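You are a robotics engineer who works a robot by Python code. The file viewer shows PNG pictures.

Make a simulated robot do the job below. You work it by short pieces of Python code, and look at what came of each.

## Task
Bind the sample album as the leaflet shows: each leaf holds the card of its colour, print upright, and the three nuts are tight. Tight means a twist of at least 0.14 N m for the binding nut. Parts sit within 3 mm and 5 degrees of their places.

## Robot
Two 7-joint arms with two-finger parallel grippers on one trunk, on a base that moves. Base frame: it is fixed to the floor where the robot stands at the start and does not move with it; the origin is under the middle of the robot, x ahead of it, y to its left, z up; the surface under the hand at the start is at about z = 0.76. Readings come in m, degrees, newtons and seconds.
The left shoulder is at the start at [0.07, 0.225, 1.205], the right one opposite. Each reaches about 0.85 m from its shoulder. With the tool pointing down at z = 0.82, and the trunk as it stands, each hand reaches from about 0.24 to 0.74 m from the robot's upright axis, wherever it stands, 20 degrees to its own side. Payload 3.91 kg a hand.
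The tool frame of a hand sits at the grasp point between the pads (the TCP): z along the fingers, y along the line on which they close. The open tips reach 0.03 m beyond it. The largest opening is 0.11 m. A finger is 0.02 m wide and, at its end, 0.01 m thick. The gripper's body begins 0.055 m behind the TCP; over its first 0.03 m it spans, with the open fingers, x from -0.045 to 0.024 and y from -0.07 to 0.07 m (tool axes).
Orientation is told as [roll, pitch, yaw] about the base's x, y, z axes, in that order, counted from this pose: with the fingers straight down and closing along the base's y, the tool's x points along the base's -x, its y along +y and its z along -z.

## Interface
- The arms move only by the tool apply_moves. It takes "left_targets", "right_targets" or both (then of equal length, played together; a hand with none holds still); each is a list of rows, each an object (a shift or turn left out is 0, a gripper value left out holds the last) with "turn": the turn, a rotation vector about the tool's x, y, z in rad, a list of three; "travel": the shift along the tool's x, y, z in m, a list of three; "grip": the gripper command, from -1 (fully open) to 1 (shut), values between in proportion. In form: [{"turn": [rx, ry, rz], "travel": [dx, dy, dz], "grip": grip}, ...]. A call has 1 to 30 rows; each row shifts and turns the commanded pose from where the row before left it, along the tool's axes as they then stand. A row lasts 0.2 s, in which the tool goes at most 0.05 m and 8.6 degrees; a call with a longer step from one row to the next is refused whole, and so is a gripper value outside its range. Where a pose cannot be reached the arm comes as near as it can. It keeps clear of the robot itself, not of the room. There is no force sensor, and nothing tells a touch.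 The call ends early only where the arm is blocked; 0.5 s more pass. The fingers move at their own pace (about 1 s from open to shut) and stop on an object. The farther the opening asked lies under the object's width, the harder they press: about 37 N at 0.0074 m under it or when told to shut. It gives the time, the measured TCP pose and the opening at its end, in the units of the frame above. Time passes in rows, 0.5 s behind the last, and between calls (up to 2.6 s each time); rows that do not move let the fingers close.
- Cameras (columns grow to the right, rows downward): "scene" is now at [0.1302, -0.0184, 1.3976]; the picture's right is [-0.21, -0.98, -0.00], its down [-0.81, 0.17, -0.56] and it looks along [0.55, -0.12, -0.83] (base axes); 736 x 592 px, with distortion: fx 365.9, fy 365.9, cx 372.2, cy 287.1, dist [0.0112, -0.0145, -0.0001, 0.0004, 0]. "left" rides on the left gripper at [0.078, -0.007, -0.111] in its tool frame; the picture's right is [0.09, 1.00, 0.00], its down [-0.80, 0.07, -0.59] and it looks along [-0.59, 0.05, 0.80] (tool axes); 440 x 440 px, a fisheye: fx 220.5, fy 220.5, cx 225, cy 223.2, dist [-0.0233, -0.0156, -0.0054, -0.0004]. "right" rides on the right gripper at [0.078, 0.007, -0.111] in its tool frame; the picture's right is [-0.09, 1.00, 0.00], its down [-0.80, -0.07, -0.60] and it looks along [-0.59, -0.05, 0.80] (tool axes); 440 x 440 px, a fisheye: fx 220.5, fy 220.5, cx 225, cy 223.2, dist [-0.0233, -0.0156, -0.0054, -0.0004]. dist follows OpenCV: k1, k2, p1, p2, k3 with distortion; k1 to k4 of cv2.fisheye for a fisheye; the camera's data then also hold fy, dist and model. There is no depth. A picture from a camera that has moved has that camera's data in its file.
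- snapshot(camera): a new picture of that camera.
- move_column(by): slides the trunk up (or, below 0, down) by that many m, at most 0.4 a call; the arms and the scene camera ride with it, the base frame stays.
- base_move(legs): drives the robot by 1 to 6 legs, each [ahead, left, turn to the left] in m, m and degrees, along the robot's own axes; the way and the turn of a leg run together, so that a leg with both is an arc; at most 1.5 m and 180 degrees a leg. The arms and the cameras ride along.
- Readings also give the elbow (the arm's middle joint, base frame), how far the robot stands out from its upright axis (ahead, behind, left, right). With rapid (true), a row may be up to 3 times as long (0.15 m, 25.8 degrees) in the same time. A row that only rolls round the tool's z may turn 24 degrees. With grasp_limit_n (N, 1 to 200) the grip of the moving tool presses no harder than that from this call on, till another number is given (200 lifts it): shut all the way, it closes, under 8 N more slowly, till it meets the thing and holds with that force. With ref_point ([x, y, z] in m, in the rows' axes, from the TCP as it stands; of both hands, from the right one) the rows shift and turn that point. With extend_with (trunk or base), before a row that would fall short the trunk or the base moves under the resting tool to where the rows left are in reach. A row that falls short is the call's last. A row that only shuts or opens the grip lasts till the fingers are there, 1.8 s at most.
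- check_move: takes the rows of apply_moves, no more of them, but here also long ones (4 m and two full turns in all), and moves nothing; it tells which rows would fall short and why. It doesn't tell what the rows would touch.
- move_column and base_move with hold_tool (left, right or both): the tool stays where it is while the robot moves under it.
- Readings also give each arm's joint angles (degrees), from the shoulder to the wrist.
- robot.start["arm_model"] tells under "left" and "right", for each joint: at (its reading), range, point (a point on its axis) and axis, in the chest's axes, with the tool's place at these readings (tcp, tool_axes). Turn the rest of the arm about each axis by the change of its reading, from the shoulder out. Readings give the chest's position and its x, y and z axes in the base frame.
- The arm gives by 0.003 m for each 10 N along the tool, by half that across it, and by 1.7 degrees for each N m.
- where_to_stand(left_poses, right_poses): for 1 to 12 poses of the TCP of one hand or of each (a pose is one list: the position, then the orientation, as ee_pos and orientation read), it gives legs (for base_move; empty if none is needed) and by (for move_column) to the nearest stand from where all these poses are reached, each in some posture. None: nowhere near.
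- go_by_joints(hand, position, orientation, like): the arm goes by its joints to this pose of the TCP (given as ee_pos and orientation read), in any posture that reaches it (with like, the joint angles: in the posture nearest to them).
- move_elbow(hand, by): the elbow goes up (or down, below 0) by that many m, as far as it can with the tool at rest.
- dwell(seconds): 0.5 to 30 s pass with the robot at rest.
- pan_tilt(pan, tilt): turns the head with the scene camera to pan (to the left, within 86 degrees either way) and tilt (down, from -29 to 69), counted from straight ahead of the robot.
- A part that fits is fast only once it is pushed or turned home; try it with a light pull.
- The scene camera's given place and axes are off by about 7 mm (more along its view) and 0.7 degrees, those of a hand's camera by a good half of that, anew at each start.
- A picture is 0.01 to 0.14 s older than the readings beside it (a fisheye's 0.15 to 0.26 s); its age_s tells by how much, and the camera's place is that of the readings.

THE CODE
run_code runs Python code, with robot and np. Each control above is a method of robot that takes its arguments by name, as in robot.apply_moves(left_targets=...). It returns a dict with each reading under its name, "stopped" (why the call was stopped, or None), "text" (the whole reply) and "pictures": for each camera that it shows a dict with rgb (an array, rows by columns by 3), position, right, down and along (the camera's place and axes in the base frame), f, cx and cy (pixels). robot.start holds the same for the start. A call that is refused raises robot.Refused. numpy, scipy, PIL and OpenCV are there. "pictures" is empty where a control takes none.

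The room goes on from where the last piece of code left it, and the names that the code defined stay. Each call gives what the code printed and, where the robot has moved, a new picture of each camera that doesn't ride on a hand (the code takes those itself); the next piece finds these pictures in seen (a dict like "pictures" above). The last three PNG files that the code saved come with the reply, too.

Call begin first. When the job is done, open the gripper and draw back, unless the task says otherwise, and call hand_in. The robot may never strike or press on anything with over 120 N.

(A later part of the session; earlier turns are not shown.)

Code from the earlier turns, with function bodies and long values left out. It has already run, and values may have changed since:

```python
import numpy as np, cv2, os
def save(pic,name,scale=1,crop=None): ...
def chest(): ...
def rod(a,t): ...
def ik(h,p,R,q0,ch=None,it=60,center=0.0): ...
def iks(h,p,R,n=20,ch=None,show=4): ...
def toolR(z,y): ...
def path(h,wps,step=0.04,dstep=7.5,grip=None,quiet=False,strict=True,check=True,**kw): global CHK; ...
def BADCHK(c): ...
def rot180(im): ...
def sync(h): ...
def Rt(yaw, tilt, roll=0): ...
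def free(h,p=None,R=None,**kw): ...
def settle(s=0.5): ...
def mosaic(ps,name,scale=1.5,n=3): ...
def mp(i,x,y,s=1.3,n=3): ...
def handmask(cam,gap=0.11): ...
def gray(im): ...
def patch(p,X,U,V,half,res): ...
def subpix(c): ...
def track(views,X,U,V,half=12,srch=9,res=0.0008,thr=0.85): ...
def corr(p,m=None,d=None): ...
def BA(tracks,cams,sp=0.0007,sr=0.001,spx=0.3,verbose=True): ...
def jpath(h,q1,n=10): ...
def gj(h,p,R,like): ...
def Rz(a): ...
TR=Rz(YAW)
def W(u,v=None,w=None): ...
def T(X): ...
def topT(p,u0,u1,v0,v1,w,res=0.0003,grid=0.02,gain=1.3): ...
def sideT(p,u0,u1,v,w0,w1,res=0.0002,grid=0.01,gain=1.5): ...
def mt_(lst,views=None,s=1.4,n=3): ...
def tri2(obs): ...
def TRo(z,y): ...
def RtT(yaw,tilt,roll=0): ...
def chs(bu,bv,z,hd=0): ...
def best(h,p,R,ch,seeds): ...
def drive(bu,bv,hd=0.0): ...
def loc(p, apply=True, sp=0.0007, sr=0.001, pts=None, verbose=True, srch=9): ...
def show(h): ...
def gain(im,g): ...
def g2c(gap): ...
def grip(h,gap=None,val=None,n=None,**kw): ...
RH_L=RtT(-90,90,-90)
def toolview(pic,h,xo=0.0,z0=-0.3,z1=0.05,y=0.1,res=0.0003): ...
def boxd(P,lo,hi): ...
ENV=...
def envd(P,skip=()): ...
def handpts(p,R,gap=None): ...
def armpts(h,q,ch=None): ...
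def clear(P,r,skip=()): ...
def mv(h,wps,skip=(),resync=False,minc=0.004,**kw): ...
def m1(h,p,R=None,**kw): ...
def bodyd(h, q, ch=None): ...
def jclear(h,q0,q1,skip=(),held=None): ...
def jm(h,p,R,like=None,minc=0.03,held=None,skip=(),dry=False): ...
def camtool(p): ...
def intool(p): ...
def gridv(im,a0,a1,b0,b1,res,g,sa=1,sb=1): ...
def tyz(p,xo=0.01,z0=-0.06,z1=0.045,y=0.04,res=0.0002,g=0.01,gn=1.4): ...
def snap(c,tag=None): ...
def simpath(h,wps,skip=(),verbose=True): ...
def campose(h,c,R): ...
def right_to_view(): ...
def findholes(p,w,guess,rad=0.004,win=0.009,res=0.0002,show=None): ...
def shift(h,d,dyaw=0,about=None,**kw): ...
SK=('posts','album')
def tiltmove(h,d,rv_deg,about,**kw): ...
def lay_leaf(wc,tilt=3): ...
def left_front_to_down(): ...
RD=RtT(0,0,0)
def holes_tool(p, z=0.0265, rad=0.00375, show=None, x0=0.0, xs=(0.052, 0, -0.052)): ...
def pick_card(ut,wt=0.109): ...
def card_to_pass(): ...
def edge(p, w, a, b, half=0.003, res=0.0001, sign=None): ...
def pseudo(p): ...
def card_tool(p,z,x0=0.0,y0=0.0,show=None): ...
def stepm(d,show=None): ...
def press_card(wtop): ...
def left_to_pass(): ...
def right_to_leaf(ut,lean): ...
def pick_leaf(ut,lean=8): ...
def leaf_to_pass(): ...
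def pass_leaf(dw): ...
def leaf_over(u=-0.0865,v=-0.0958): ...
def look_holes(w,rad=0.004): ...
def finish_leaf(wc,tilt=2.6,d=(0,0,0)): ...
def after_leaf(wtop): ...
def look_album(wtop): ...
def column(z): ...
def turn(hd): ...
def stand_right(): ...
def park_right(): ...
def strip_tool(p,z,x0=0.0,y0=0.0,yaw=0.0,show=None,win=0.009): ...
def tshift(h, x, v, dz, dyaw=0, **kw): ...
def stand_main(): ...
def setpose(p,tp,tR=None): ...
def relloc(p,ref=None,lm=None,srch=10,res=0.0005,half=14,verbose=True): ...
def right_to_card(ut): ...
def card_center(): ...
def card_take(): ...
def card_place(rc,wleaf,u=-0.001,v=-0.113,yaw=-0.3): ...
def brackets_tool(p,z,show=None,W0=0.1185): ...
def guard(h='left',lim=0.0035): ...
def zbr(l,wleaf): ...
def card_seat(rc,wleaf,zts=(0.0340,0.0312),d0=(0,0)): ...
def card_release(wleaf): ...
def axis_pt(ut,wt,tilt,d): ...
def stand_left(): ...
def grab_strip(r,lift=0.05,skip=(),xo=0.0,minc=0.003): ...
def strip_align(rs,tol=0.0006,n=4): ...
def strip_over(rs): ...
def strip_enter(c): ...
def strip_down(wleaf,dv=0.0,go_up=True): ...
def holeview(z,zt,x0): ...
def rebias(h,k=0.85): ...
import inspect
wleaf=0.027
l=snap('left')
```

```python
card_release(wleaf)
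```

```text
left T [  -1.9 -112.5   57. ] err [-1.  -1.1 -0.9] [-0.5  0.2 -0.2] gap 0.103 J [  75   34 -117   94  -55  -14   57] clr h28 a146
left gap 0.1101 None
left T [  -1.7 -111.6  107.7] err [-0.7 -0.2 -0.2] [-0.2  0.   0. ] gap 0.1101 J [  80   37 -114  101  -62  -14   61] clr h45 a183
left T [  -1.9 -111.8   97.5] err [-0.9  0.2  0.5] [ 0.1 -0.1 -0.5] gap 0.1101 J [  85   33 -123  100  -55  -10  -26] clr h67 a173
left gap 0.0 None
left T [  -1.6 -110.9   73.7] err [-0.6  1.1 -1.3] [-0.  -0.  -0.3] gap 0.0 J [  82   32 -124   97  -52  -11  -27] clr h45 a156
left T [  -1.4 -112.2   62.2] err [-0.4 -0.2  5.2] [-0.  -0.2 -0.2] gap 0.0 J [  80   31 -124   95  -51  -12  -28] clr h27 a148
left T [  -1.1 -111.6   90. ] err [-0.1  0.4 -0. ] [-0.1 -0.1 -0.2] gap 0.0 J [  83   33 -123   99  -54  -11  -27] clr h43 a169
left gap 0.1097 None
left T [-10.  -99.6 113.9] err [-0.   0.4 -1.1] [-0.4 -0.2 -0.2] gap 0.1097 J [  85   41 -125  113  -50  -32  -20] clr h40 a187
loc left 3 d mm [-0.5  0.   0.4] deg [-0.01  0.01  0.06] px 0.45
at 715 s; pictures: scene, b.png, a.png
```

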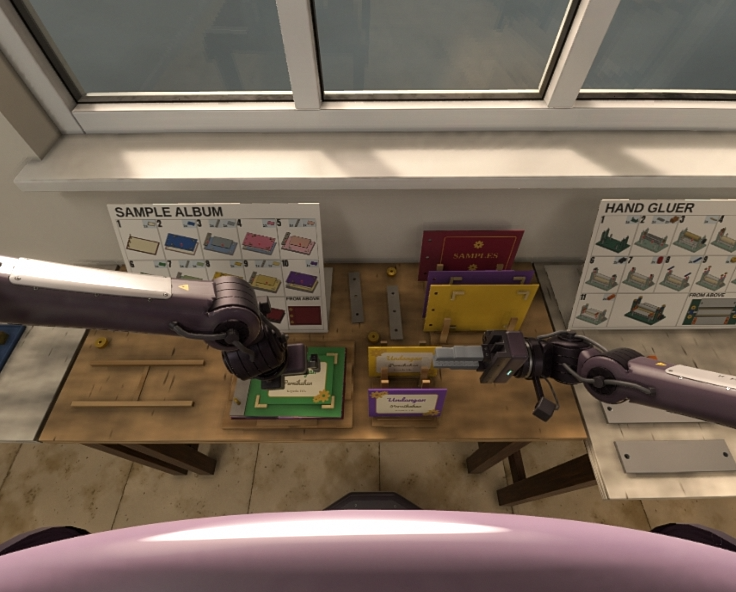

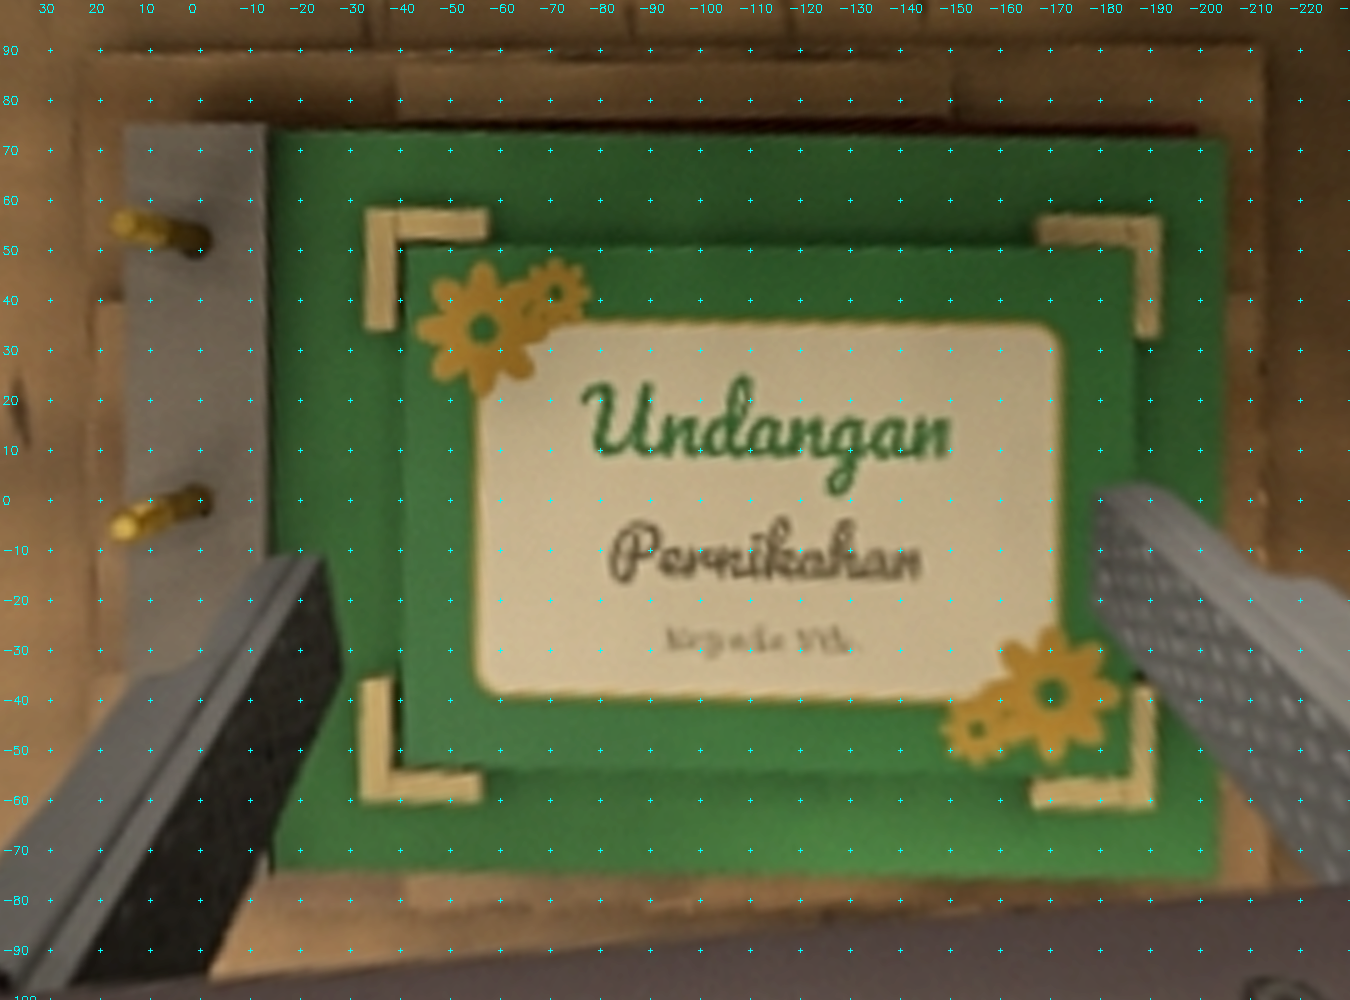

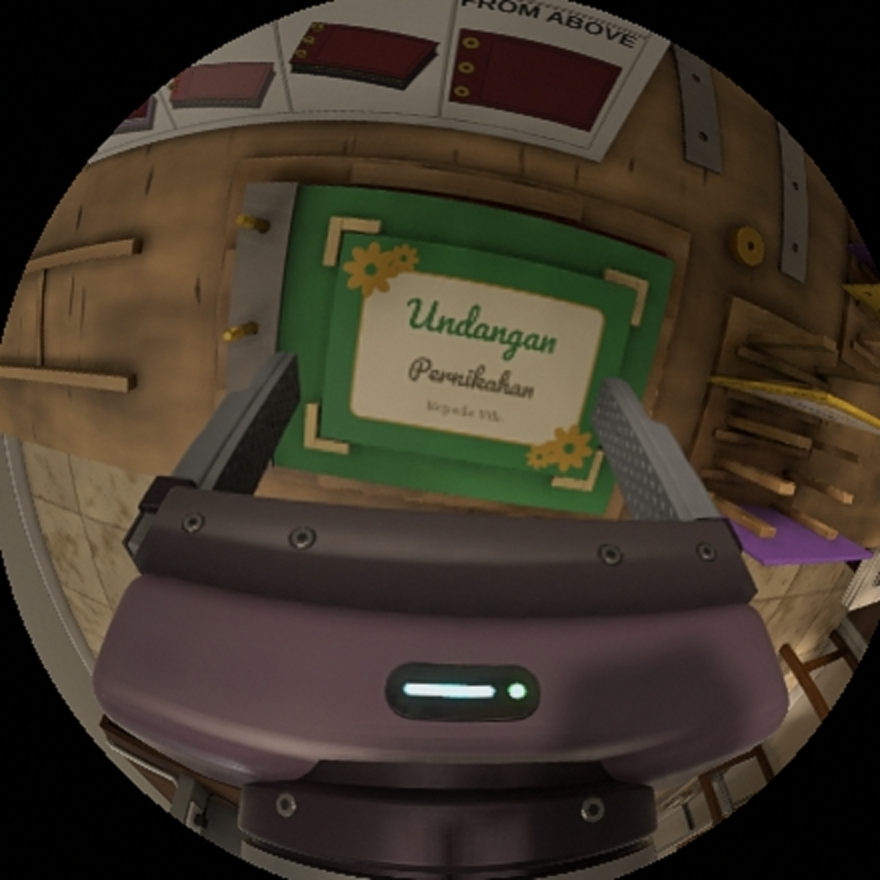

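```python
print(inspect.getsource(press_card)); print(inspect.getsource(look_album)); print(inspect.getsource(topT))
m1('left',(-0.045,-0.19,0.085),RD,skip=SK,step=0.02); settle()
l=snap('left'); print(T(l['position']))
im=topT(l,-0.085,0.085,-0.215,-0.13,0.030,res=0.00016,grid=0.01)
save(l,'a.png',2)
```

```text
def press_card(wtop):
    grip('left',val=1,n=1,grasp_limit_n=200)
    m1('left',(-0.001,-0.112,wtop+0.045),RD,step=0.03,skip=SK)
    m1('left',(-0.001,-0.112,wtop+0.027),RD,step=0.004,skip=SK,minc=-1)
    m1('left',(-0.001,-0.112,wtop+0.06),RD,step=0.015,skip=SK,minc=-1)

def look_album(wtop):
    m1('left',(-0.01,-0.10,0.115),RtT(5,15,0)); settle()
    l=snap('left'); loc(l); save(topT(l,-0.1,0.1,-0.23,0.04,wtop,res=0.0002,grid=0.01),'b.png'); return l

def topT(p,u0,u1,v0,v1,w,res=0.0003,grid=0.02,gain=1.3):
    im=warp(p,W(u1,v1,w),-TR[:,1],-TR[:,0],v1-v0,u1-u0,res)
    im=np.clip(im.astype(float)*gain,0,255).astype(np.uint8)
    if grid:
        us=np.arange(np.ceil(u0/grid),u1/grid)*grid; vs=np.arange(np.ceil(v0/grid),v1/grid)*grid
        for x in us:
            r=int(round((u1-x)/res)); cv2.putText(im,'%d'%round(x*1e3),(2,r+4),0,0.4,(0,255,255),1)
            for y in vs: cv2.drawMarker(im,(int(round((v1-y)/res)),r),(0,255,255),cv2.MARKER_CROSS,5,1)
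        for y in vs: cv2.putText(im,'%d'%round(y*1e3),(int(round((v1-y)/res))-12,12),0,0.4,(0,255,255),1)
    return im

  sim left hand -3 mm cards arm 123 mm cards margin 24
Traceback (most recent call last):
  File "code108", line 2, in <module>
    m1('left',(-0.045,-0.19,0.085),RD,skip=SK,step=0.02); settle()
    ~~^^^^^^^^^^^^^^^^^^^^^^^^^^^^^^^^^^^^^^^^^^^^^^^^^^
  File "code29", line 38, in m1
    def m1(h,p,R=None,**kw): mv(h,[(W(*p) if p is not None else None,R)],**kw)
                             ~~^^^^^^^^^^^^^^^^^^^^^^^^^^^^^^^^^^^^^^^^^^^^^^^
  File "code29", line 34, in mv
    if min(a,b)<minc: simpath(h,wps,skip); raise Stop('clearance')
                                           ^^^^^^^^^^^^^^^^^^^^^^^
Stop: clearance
at 715 s; pictures: none, as the robot has not moved
```

```python
mv('left',[(W(-0.003,-0.108,0.11),RtT(-45,0,0)),(W(-0.003,-0.108,0.075),RtT(-90,0,0))],step=0.02,dstep=8,skip=SK); settle()
l=snap('left'); print(T(l['position']))
save(topT(l,-0.085,0.085,-0.215,-0.10,0.030,res=0.00016,grid=0.01),'b.png')
save(l,'a.png',2)
```

```text
left T [  -3.8 -108.1   74.7] err [-0.8 -0.1 -0.3] [-0.3  0.  -0.4] gap 0.1097 J [  82   33 -124   98  -52  -11 -118] clr h45 a160
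[ 0.0014 -0.1836  0.183 ]
at 719 s; pictures: scene, b.png, a.png
```

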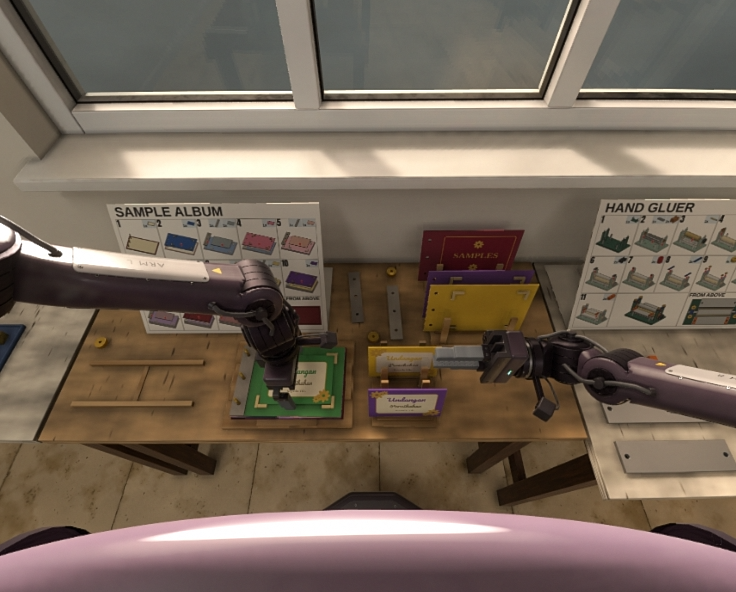

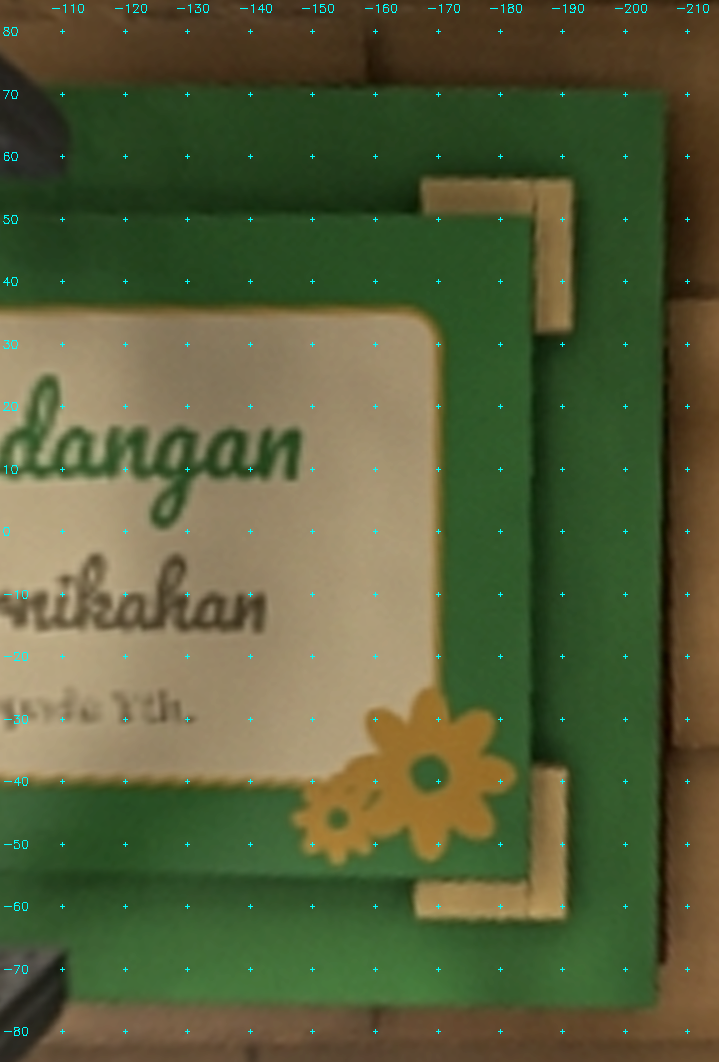

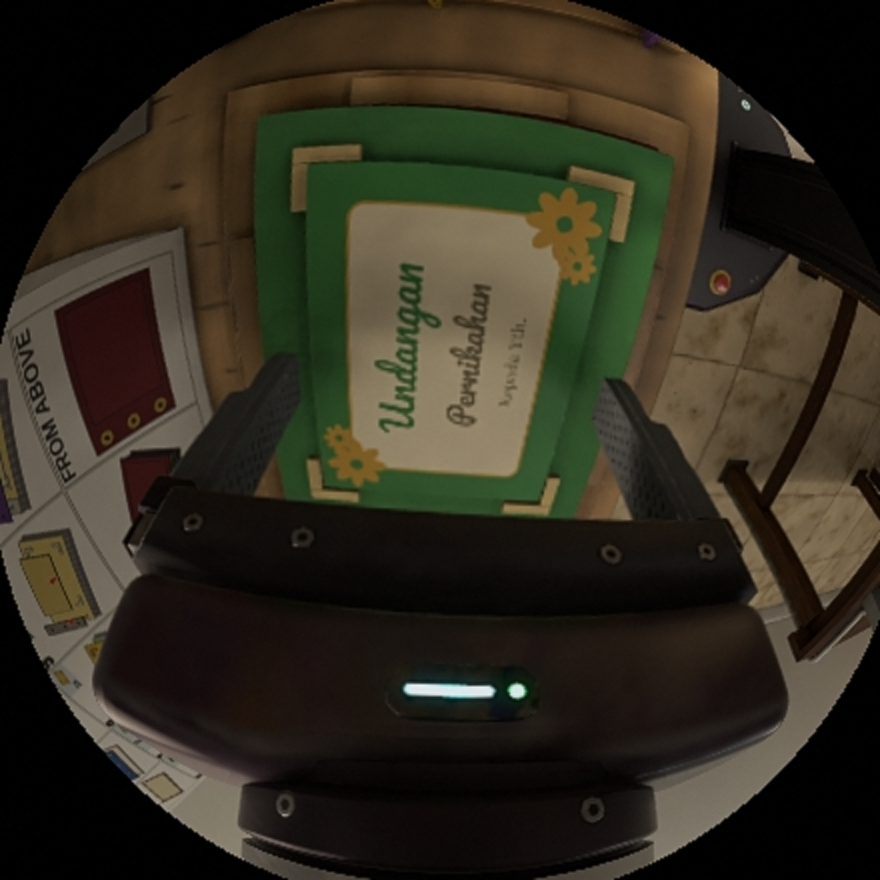

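```python
Rm=RtT(-90,0,0)
grip('left',val=1,n=1,grasp_limit_n=200)
m1('left',(-0.002,-0.118,0.068),Rm,step=0.01,skip=SK)
m1('left',(-0.002,-0.118,0.0600),Rm,step=0.003,skip=SK,minc=-1)
m1('left',(-0.002,-0.1155,0.0595),Rm,step=0.001,skip=SK,minc=-1)
m1('left',(-0.002,-0.1155,0.075),Rm,step=0.008,skip=SK,minc=-1)
m1('left',(-0.003,-0.108,0.075),Rm,step=0.01,skip=SK); settle()
l=snap('left'); print(T(l['position']))
save(topT(l,-0.085,0.085,-0.215,-0.10,0.030,res=0.00016,grid=0.01),'b.png')
```

```text
left gap 0.0001 None
left T [  -3.7 -118.3   67.1] err [-1.7 -0.3 -0.9] [ 0.1 -0.2  0. ] gap 0.0001 J [  81   31 -124   96  -52  -12 -117] clr h38 a148
left T [  -3.1 -118.1   62.6] err [-1.1 -0.1  2.6] [-0.2 -0.2 -0.1] gap 0.0001 J [  80   30 -124   95  -51  -12 -117] clr h30 a143
left T [  -3.  -117.8   62.4] err [-1.  -2.3  2.9] [-0.5 -0.1 -0.1] gap 0.0001 J [  80   31 -124   95  -51  -12 -118] clr h30 a144
left T [  -2.9 -116.2   73.7] err [-0.9 -0.7 -1.3] [-0.1 -0.1  0. ] gap 0.0001 J [  82   32 -124   97  -52  -12 -117] clr h45 a153
left T [  -4.  -108.6   74.7] err [-1.  -0.6 -0.3] [-0.1  0.  -0.1] gap 0.0001 J [  82   33 -124   98  -52  -12 -118] clr h45 a158
[ 0.0011 -0.1844  0.1833]
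at 725 s; pictures: scene, b.png
```

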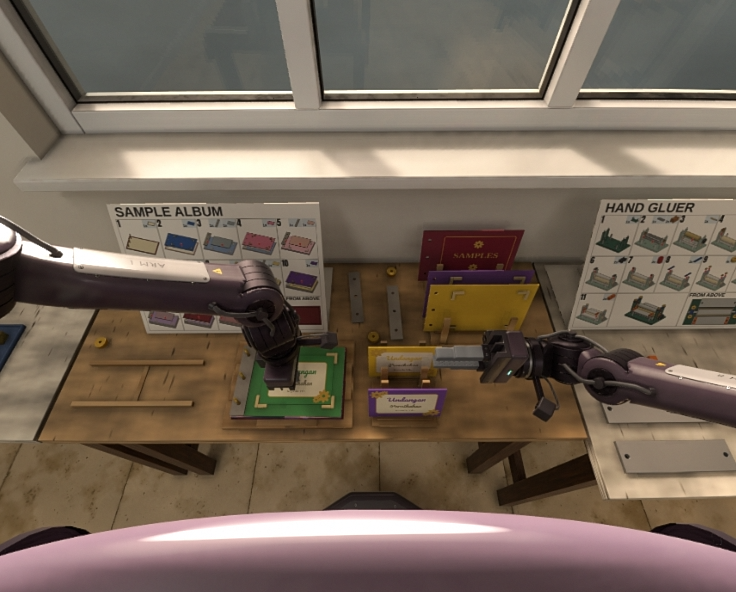

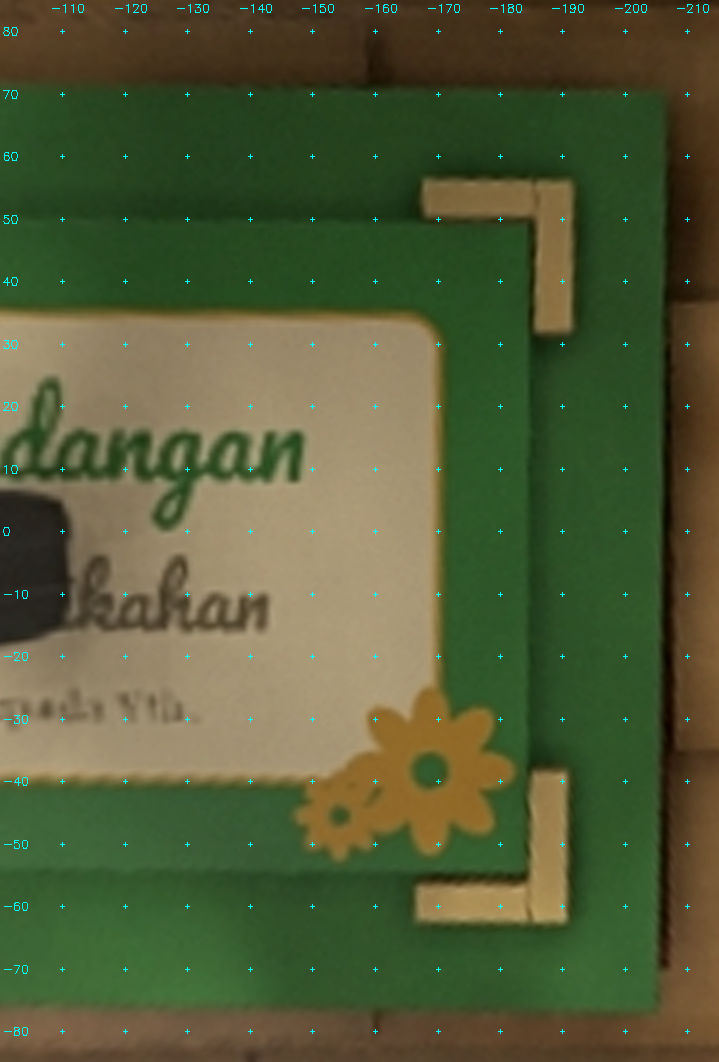

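```python
mv('left',[(W(-0.003,-0.108,0.11),RtT(-60,0,0)),(W(-0.01,-0.10,0.125),RtT(0,10,0))],step=0.02,dstep=8,skip=SK)
left_to_pass(); right_to_leaf(0.150,9)
save(snap('right'),'a.png',2)
```

```text
left T [-11.  -99.6 124.8] err [-1.   0.4 -0.2] [-0.1 -0.2  0. ] gap 0.0001 J [  76   46 -109  112  -60  -29  -29] clr h52 a201
left gap 0.03 None
left T [ -20.8 -130.8  299. ] err [-0.8 -0.8 -1. ] [-0.2  0.2 -0.1] gap 0.03 J [  59   74 -100  108    5   57  -37] clr h109 a186
right gap 0.0198 None
right T [ 129.2 -496.6  251.6] err [-0.8 -0.6  1.6] [-0.  -0.3 -0.2] gap 0.0198 J [ 105   30 -125   77  -72   25   45] clr h61 a132
right T [ 156.1 -496.2  207. ] err [-0.8 -0.2  2. ] [-0.1 -0.1 -0.2] gap 0.0198 J [  98   24 -127   64  -68   27   41] clr h16 a81
at 740 s; pictures: scene, b.png, a.png
```

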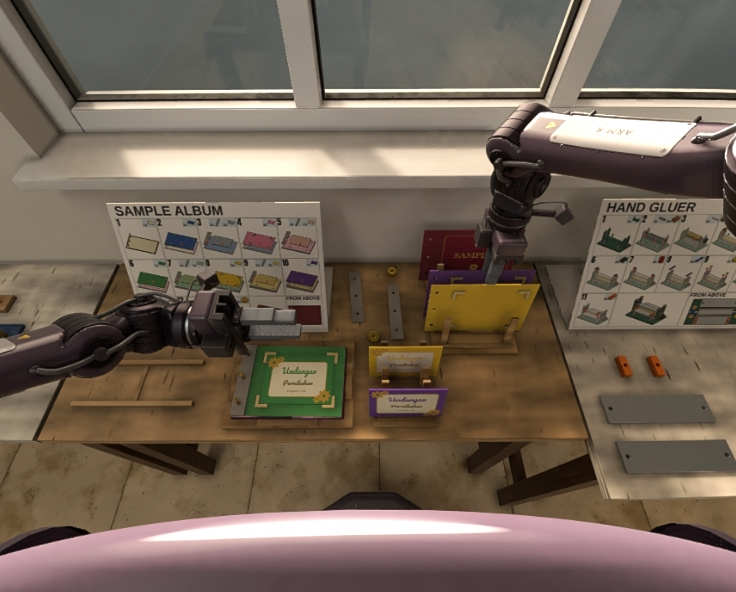

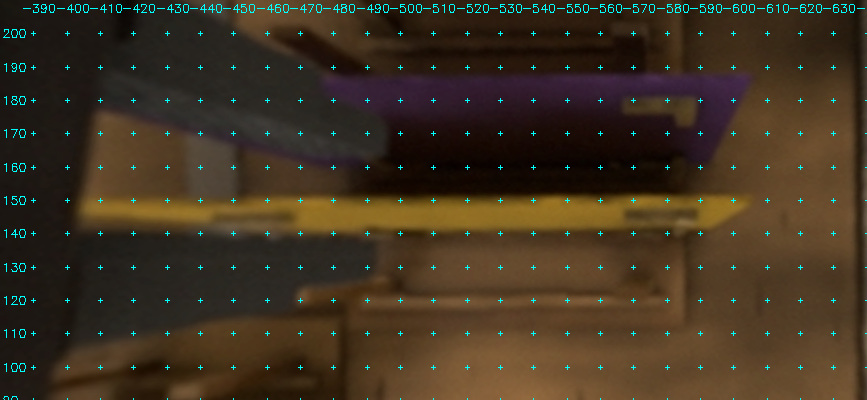

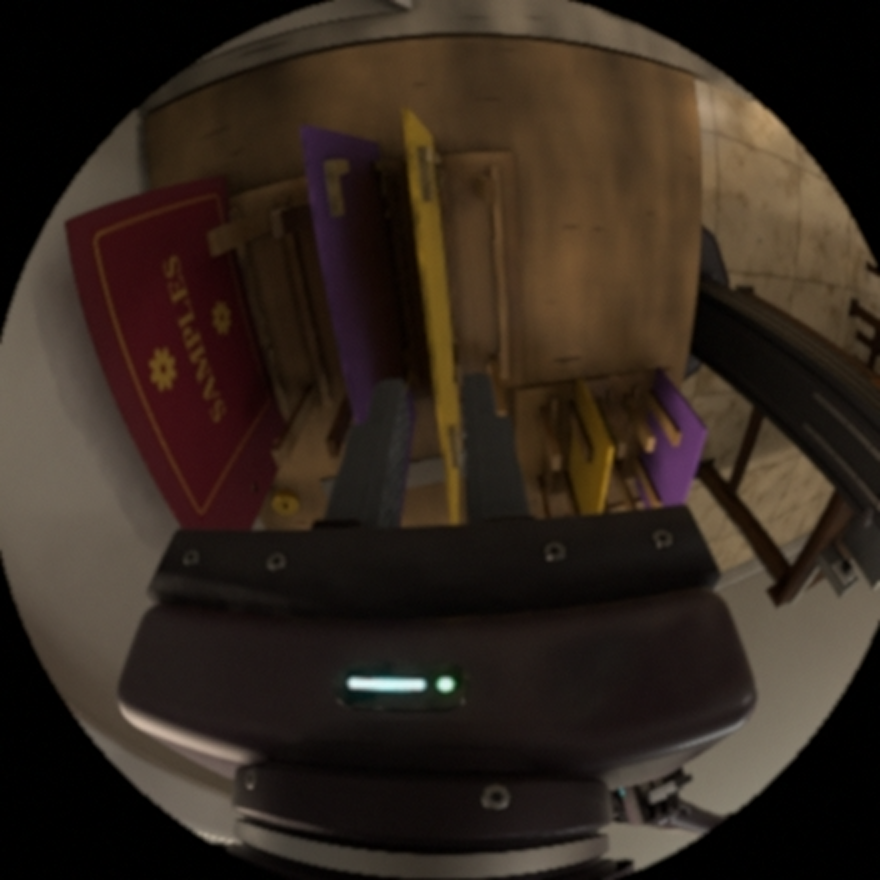

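```python
rebias('right')
pick_leaf(0.150)
ENV['leaves'][0][0]=0.155
save(snap('right'),'a.png',1.5)
```

```text
rebias right [ 0.4 -0.6  1.5]
right T [ 147.8 -495.2  166.8] err [-1.2  0.8 -0.2] [-0.1  0.1 -0.1] gap 0.0198 J [  94   24 -127   65  -65   22   43] clr h46 a74
right T [ 145.1 -495.7  167.4] err [-1.8  0.3  0.4] [-0.1  0.  -0.3] gap 0.0198 J [  94   25 -126   65  -65   22   43] clr h46 a76
right gap 0.0012 None
right T [ 146.8 -495.2  186.8] err [-2.9  0.8 -0.2] [-0.1 -0.   0.2] gap 0.0012 J [  96   25 -126   67  -67   23   42] clr h57 a81
right T [ 144.3 -496.7  344.5] err [-2.6 -0.7 -0.5] [ 0.  -0.1  0.2] gap 0.0012 J [ 116   35 -122   85  -75   22   47] clr h72 a213
at 748 s; pictures: scene, a.png
```

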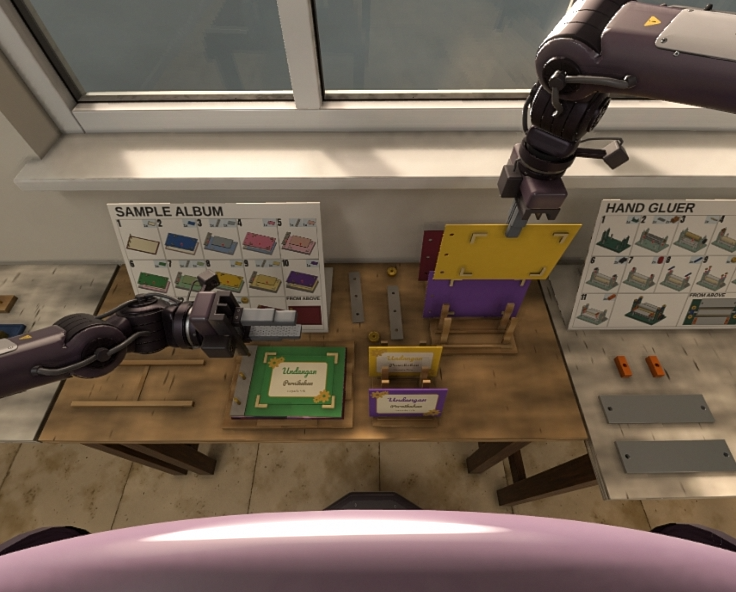

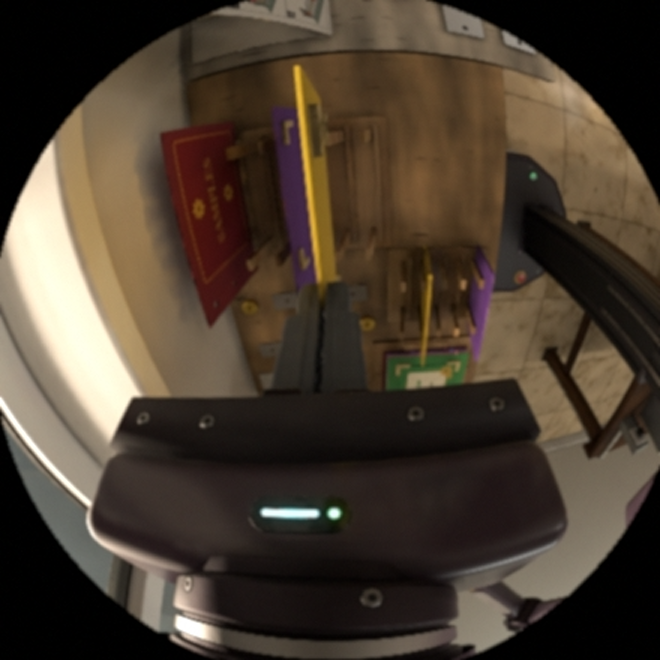

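```python
rebias('right')
leaf_to_pass()
```

```text
rebias right [-2.   0.3  0.1]
right T [ -19.6 -359.3  300.2] err [0.4 0.7 0.2] [ 0.3  0.2 -0.1] gap 0.0012 J [ 55  70 -96 110   4  50 142] clr h33 a170
left T [ -21.1 -189.9  299.5] err [-1.1 -2.4 -1. ] [-0.2  0.2 -0.1] gap 0.03 J [ 58  67 -99 110   5  48 -37] clr h171 a183
at 757 s; pictures: scene, a.png, b.png
```

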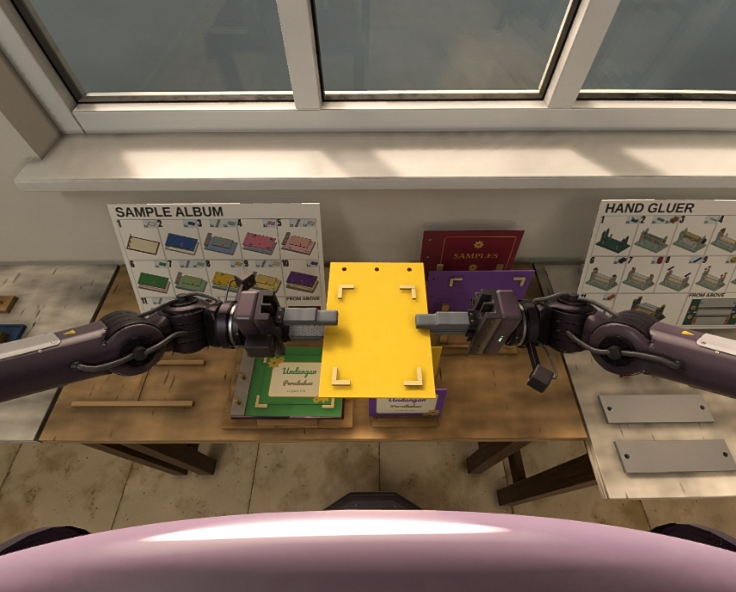

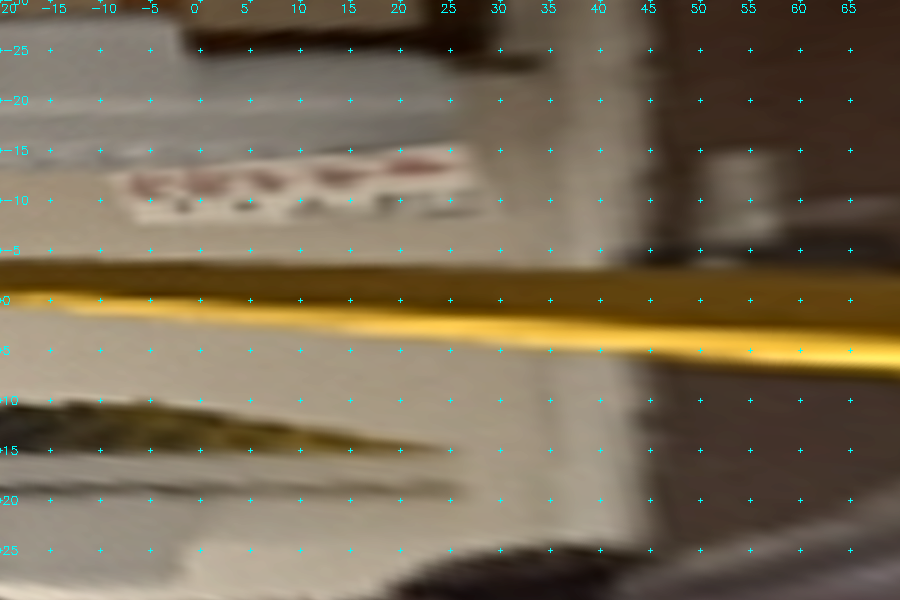

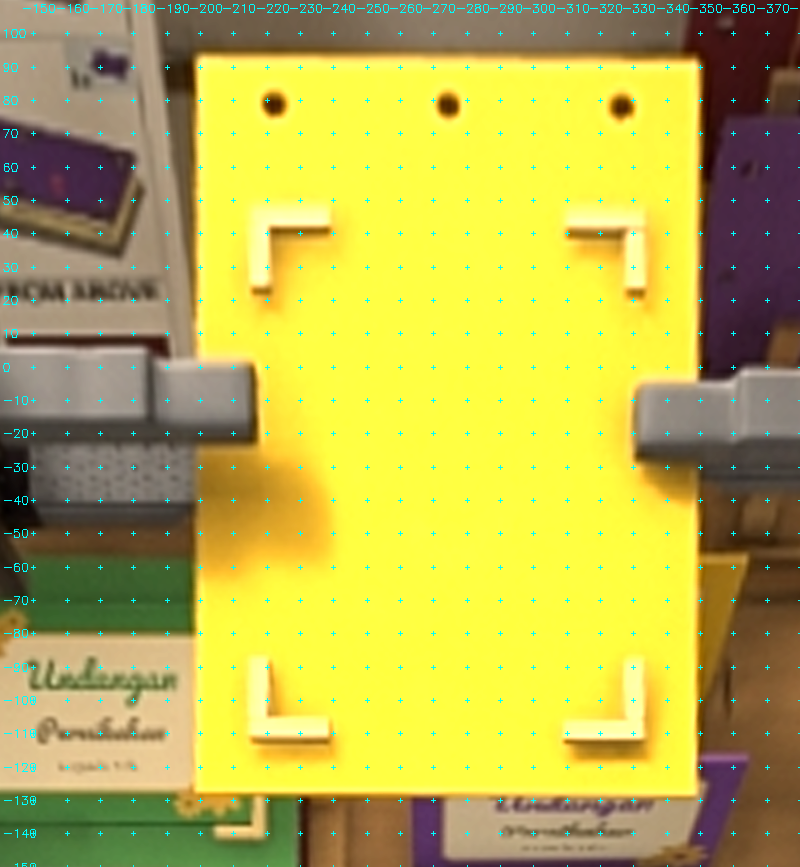

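```python
yw=(RH_L[:,1]@TR)[2]; print('tool y up comp',yw)
pass_leaf(0.0016*np.sign(yw))
s=snap('scene'); save(topT(s,-0.15,0.11,-0.38,-0.14,0.301,res=0.0003,grid=0.01),'b.png')
```

```text
tool y up comp 0.9999999999999999
left T [ -21.8 -187.8  300.9] err [-1.8 -0.3 -1.2] [-0.2  0.2 -0.1] gap 0.03 J [ 58  68 -99 110   5  48 -37] clr h173 a183
left gap 0.001 None
right gap 0.0302 None
right T [ -20.4 -441.1  300.5] err [-0.4 -1.1  0.5] [ 0.3  0.3 -0.1] gap 0.0302 J [ 54  78 -95 106   3  62 142] clr h132 a173
at 761 s; pictures: scene, b.png
```

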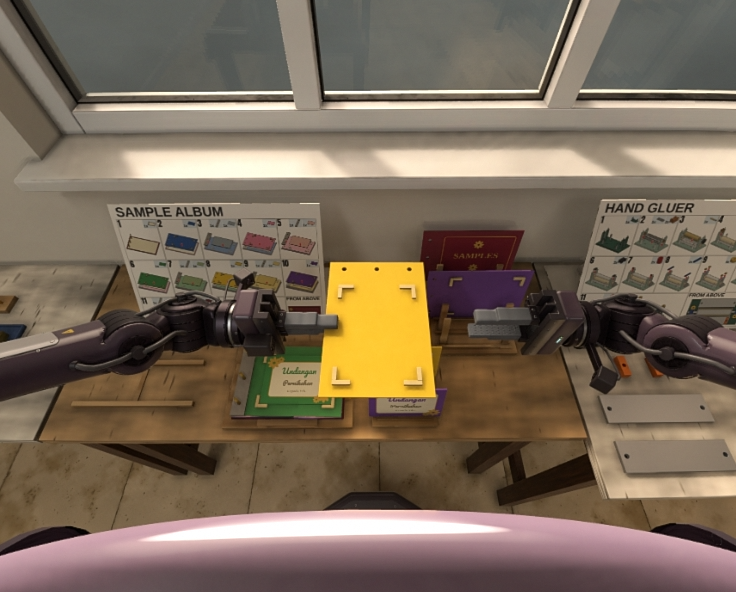

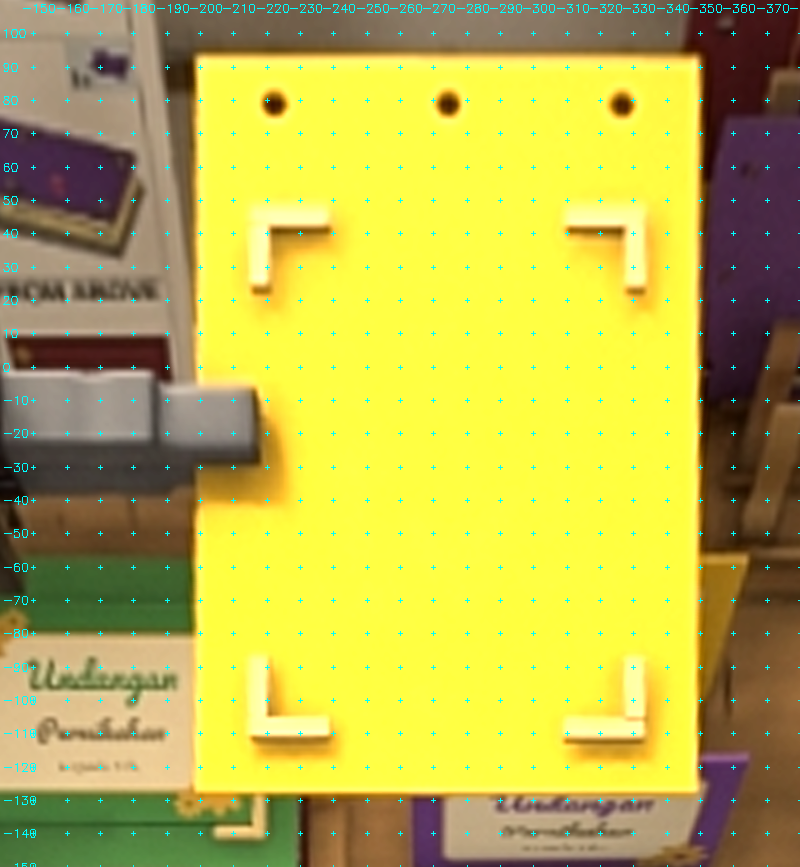

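```python
leaf_over(u=-0.0865,v=-0.0995)
c,yaw=look_holes(0.066)
```

```text
left T [-87.3 -99.1  99.1] err [-0.8  0.4 -0.9] [ 0.2  0.3 -0.2] gap 0.001 J [-13  32 -72  87  80  12 -54] clr h15 a136
left T [-87.  -99.8  65.8] err [-0.5 -0.3 -0.2] [ 0.1  0.2 -0.2] gap 0.001 J [-17  26 -63  78  74  19 -51] clr h28 a120
right gap 0.1098 None
right T [ -19.5 -400.1  311.4] err [ 0.5 -0.1  1.4] [ 0.3 -0.1 -0.3] gap 0.1098 J [  77   74 -121  110   16   55  -30] clr h124 a178
right T [ -19.1 -117.   221.5] err [0.9 3.  1.5] [ 0.1  0.1 -0.2] gap 0.1098 J [  94    7 -115  101  -36   -8  -79] clr h130 a225
right T [-14.4 -25.5 109.9] err [2.2 2.7 1.8] [0.1 0.1 0.2] gap 0.1098 J [  75  -16 -116   66  -39   -6  -88] clr h25 a174
loc right 11 d mm [-0.4 -0.3  0.5] deg [-0.   -0.   -0.03] px 0.17
holes [[52.1, 0.4], [-0.1, 0.7], [-52.5, 1.0]] c [-0.15  0.68] yaw -0.35
at 781 s; pictures: scene, a.png, b.png
```

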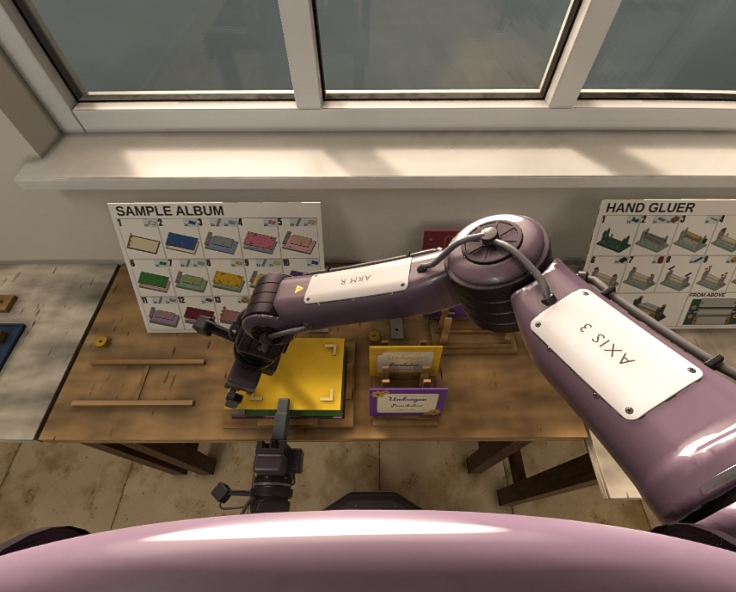

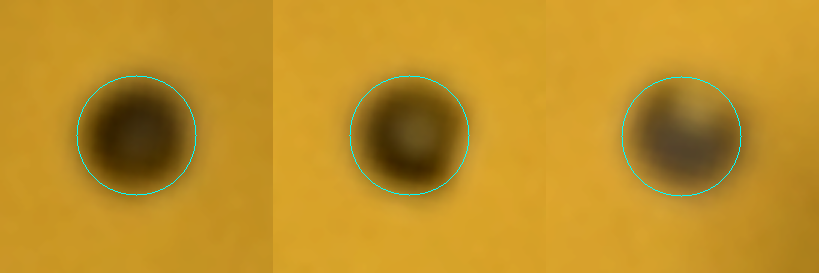

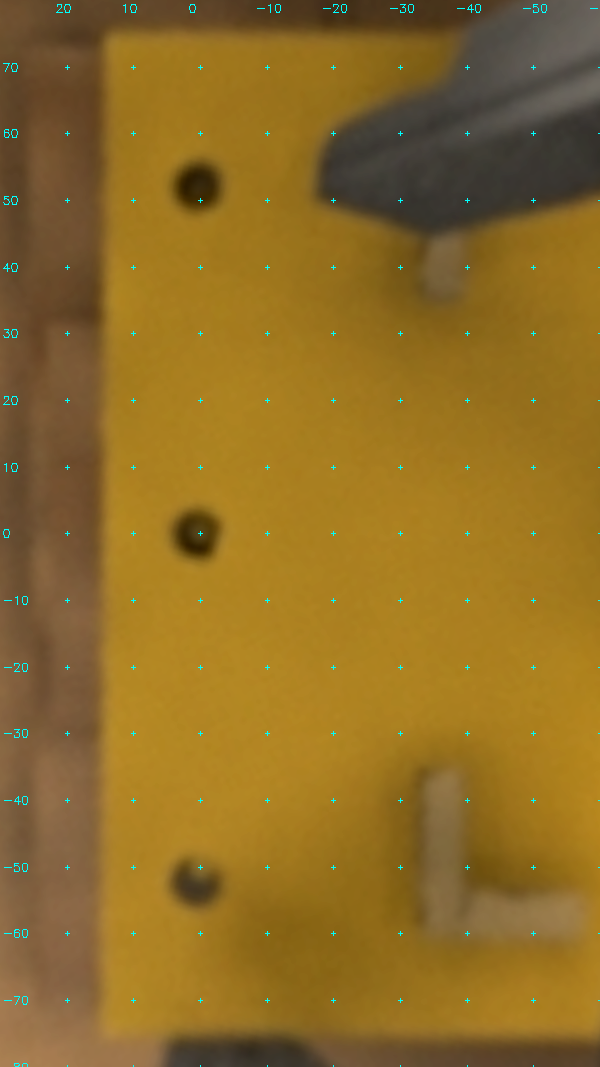

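```python
shift('left',(0.0001,-0.0005,-0.0035),dyaw=0.3,about=(0,0,0.066),step=0.002,skip=SK); settle(); guard()
c,yaw=look_holes(0.0628)
```

```text
left T [-86.2 -99.6  62.6] err [-0.3  0.8  0.1] [-0.  -0.  -0.2] gap 0.001 J [-19  24 -59  77  71  22 -52] clr h27 a119
loc right 11 d mm [-0.4 -0.3  0.6] deg [-0.01 -0.   -0.02] px 0.15
holes [[52.1, -0.4], [0.0, -0.5], [-52.3, -0.1]] c [-0.05 -0.34] yaw -0.15
at 783 s; pictures: scene, a.png, b.png
```

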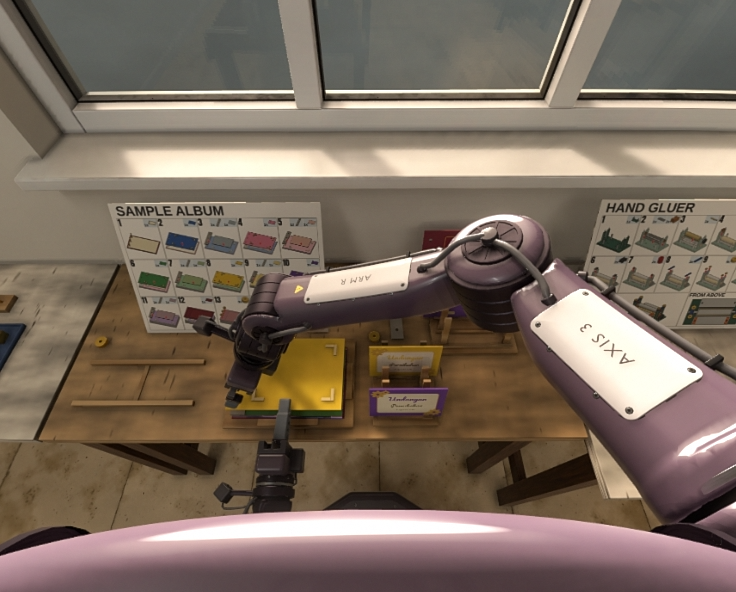

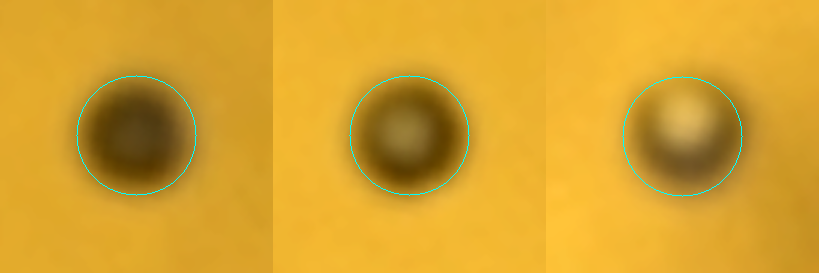

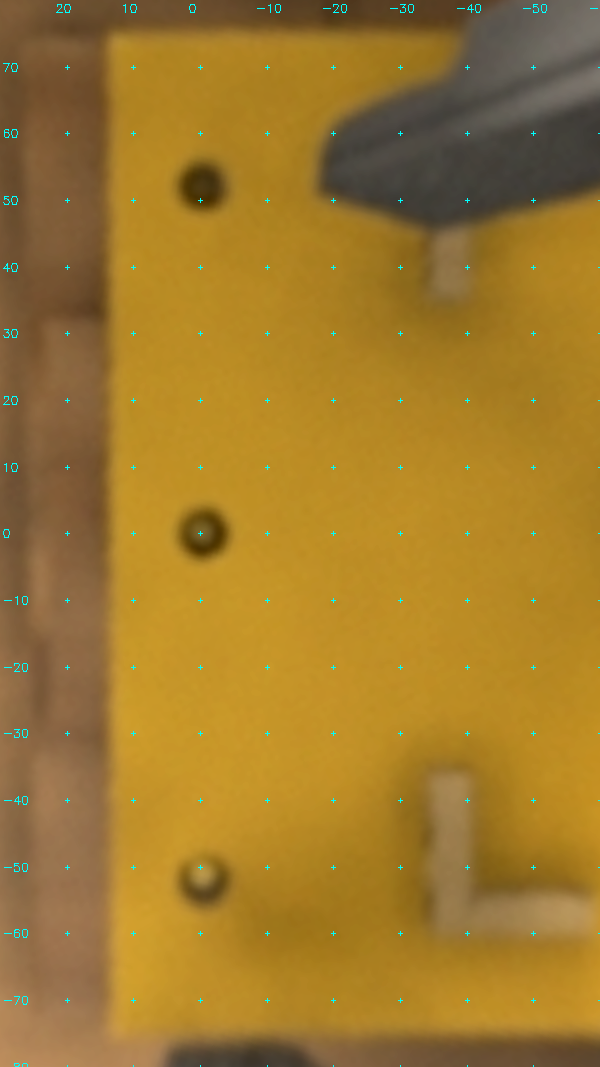

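```python
shift('left',(0,0.0002,-0.004),step=0.002,skip=SK); guard()
shift('left',(0,0,-0.0045),step=0.002,skip=SK); settle(); guard()
c,yaw=look_holes(0.0545)
```

```text
left T [ -86.9 -100.    57.9] err [-1.1  0.3 -0.6] [-0.  -0.  -0.1] gap 0.001 J [-21  22 -56  77  69  25 -54] clr h27 a117
left T [-86.2 -99.6  52.3] err [-0.3  0.6 -1.7] [-0.  -0.  -0.1] gap 0.001 J [-21  22 -55  76  69  25 -53] clr h27 a116
loc right 11 d mm [-0.4 -0.2  0.6] deg [-0.   -0.   -0.02] px 0.14
holes [[51.5, -1.2], [-0.7, -1.3], [-49.9, 0.8]] c [ 0.28 -0.59] yaw -1.12
at 786 s; pictures: scene, a.png, b.png
```

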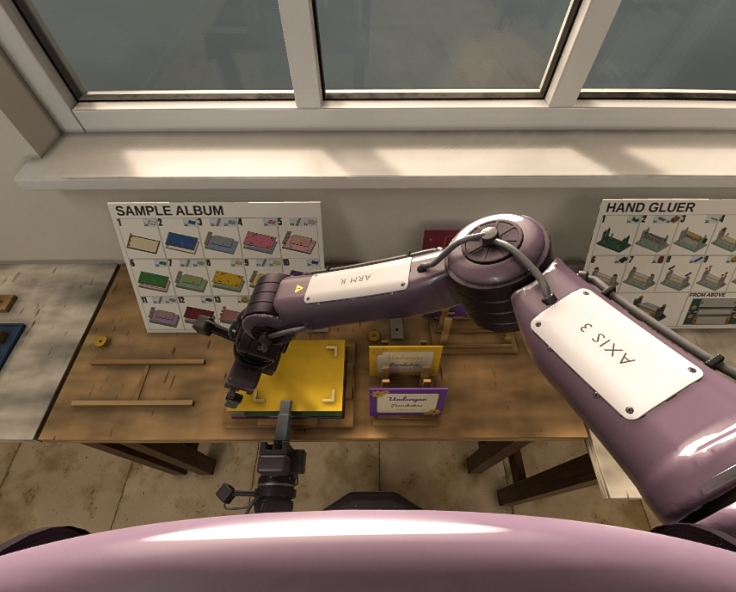

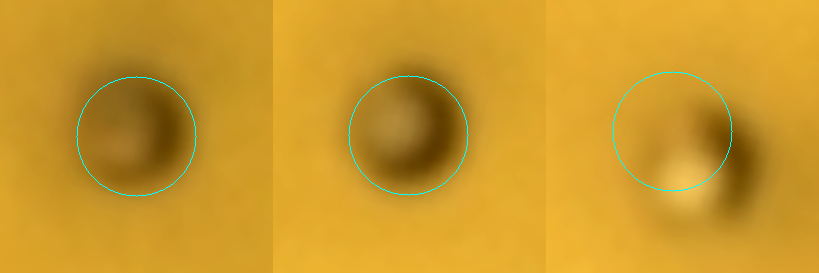

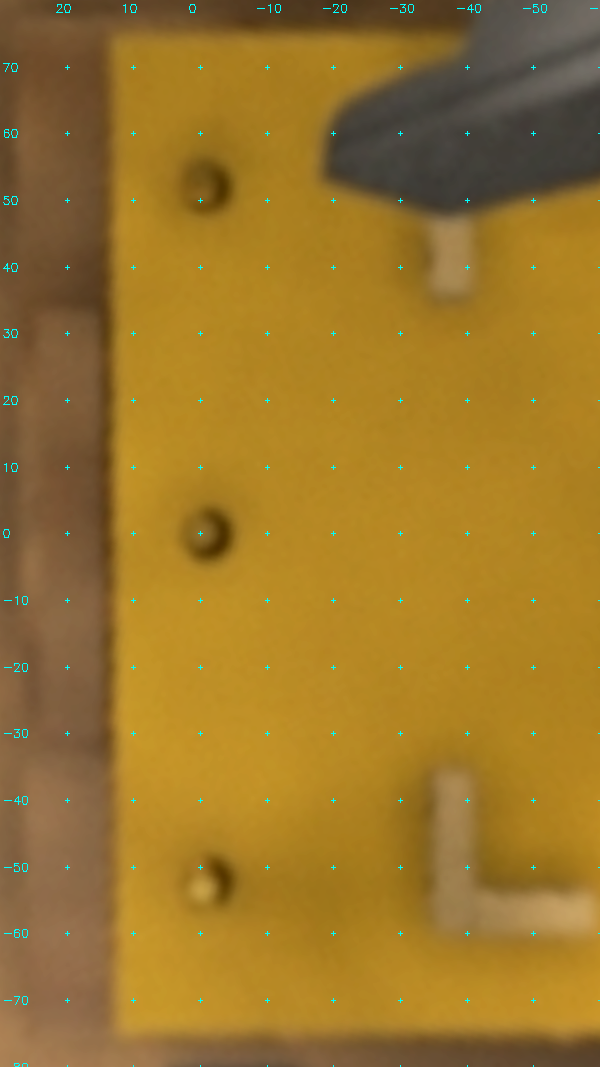

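```python
shift('left',(0,0.0008,0),step=0.002,skip=SK); settle(); guard()
r_=snap('right'); loc(r_); save(topT(r_,-0.08,0.08,-0.06,0.03,0.054,res=0.00015,grid=0.01),'b.png')
lay_leaf(0.040,2.6); settle(); guard()
r_=snap('right'); loc(r_); save(topT(r_,-0.08,0.08,-0.06,0.03,0.041,res=0.00015,grid=0.01),'c.png')
save(snap('left'),'a.png',3,crop=None) if False else mosaic([snap('left')['rgb'][:260,90:350]],'a.png',3,1)
```

```text
left T [-87.2 -98.4  52.6] err [-1.3  1.  -1.4] [-0.  -0.  -0.2] gap 0.001 J [-21  22 -55  76  69  25 -53] clr h27 a116
loc right 11 d mm [-0.4 -0.2  0.6] deg [-0.01 -0.   -0.03] px 0.16
left T [-86.  -99.5  45.8] err [-0.2 -0.   1.9] [ 0.4 -1.3  0. ] gap 0.0013 J [-20  21 -55  75  68  24 -53] clr h29 a115
loc right 11 d mm [-0.3 -0.2  0.5] deg [-0.01 -0.01 -0.03] px 0.15
at 788 s; pictures: scene, b.png, c.png, a.png
```

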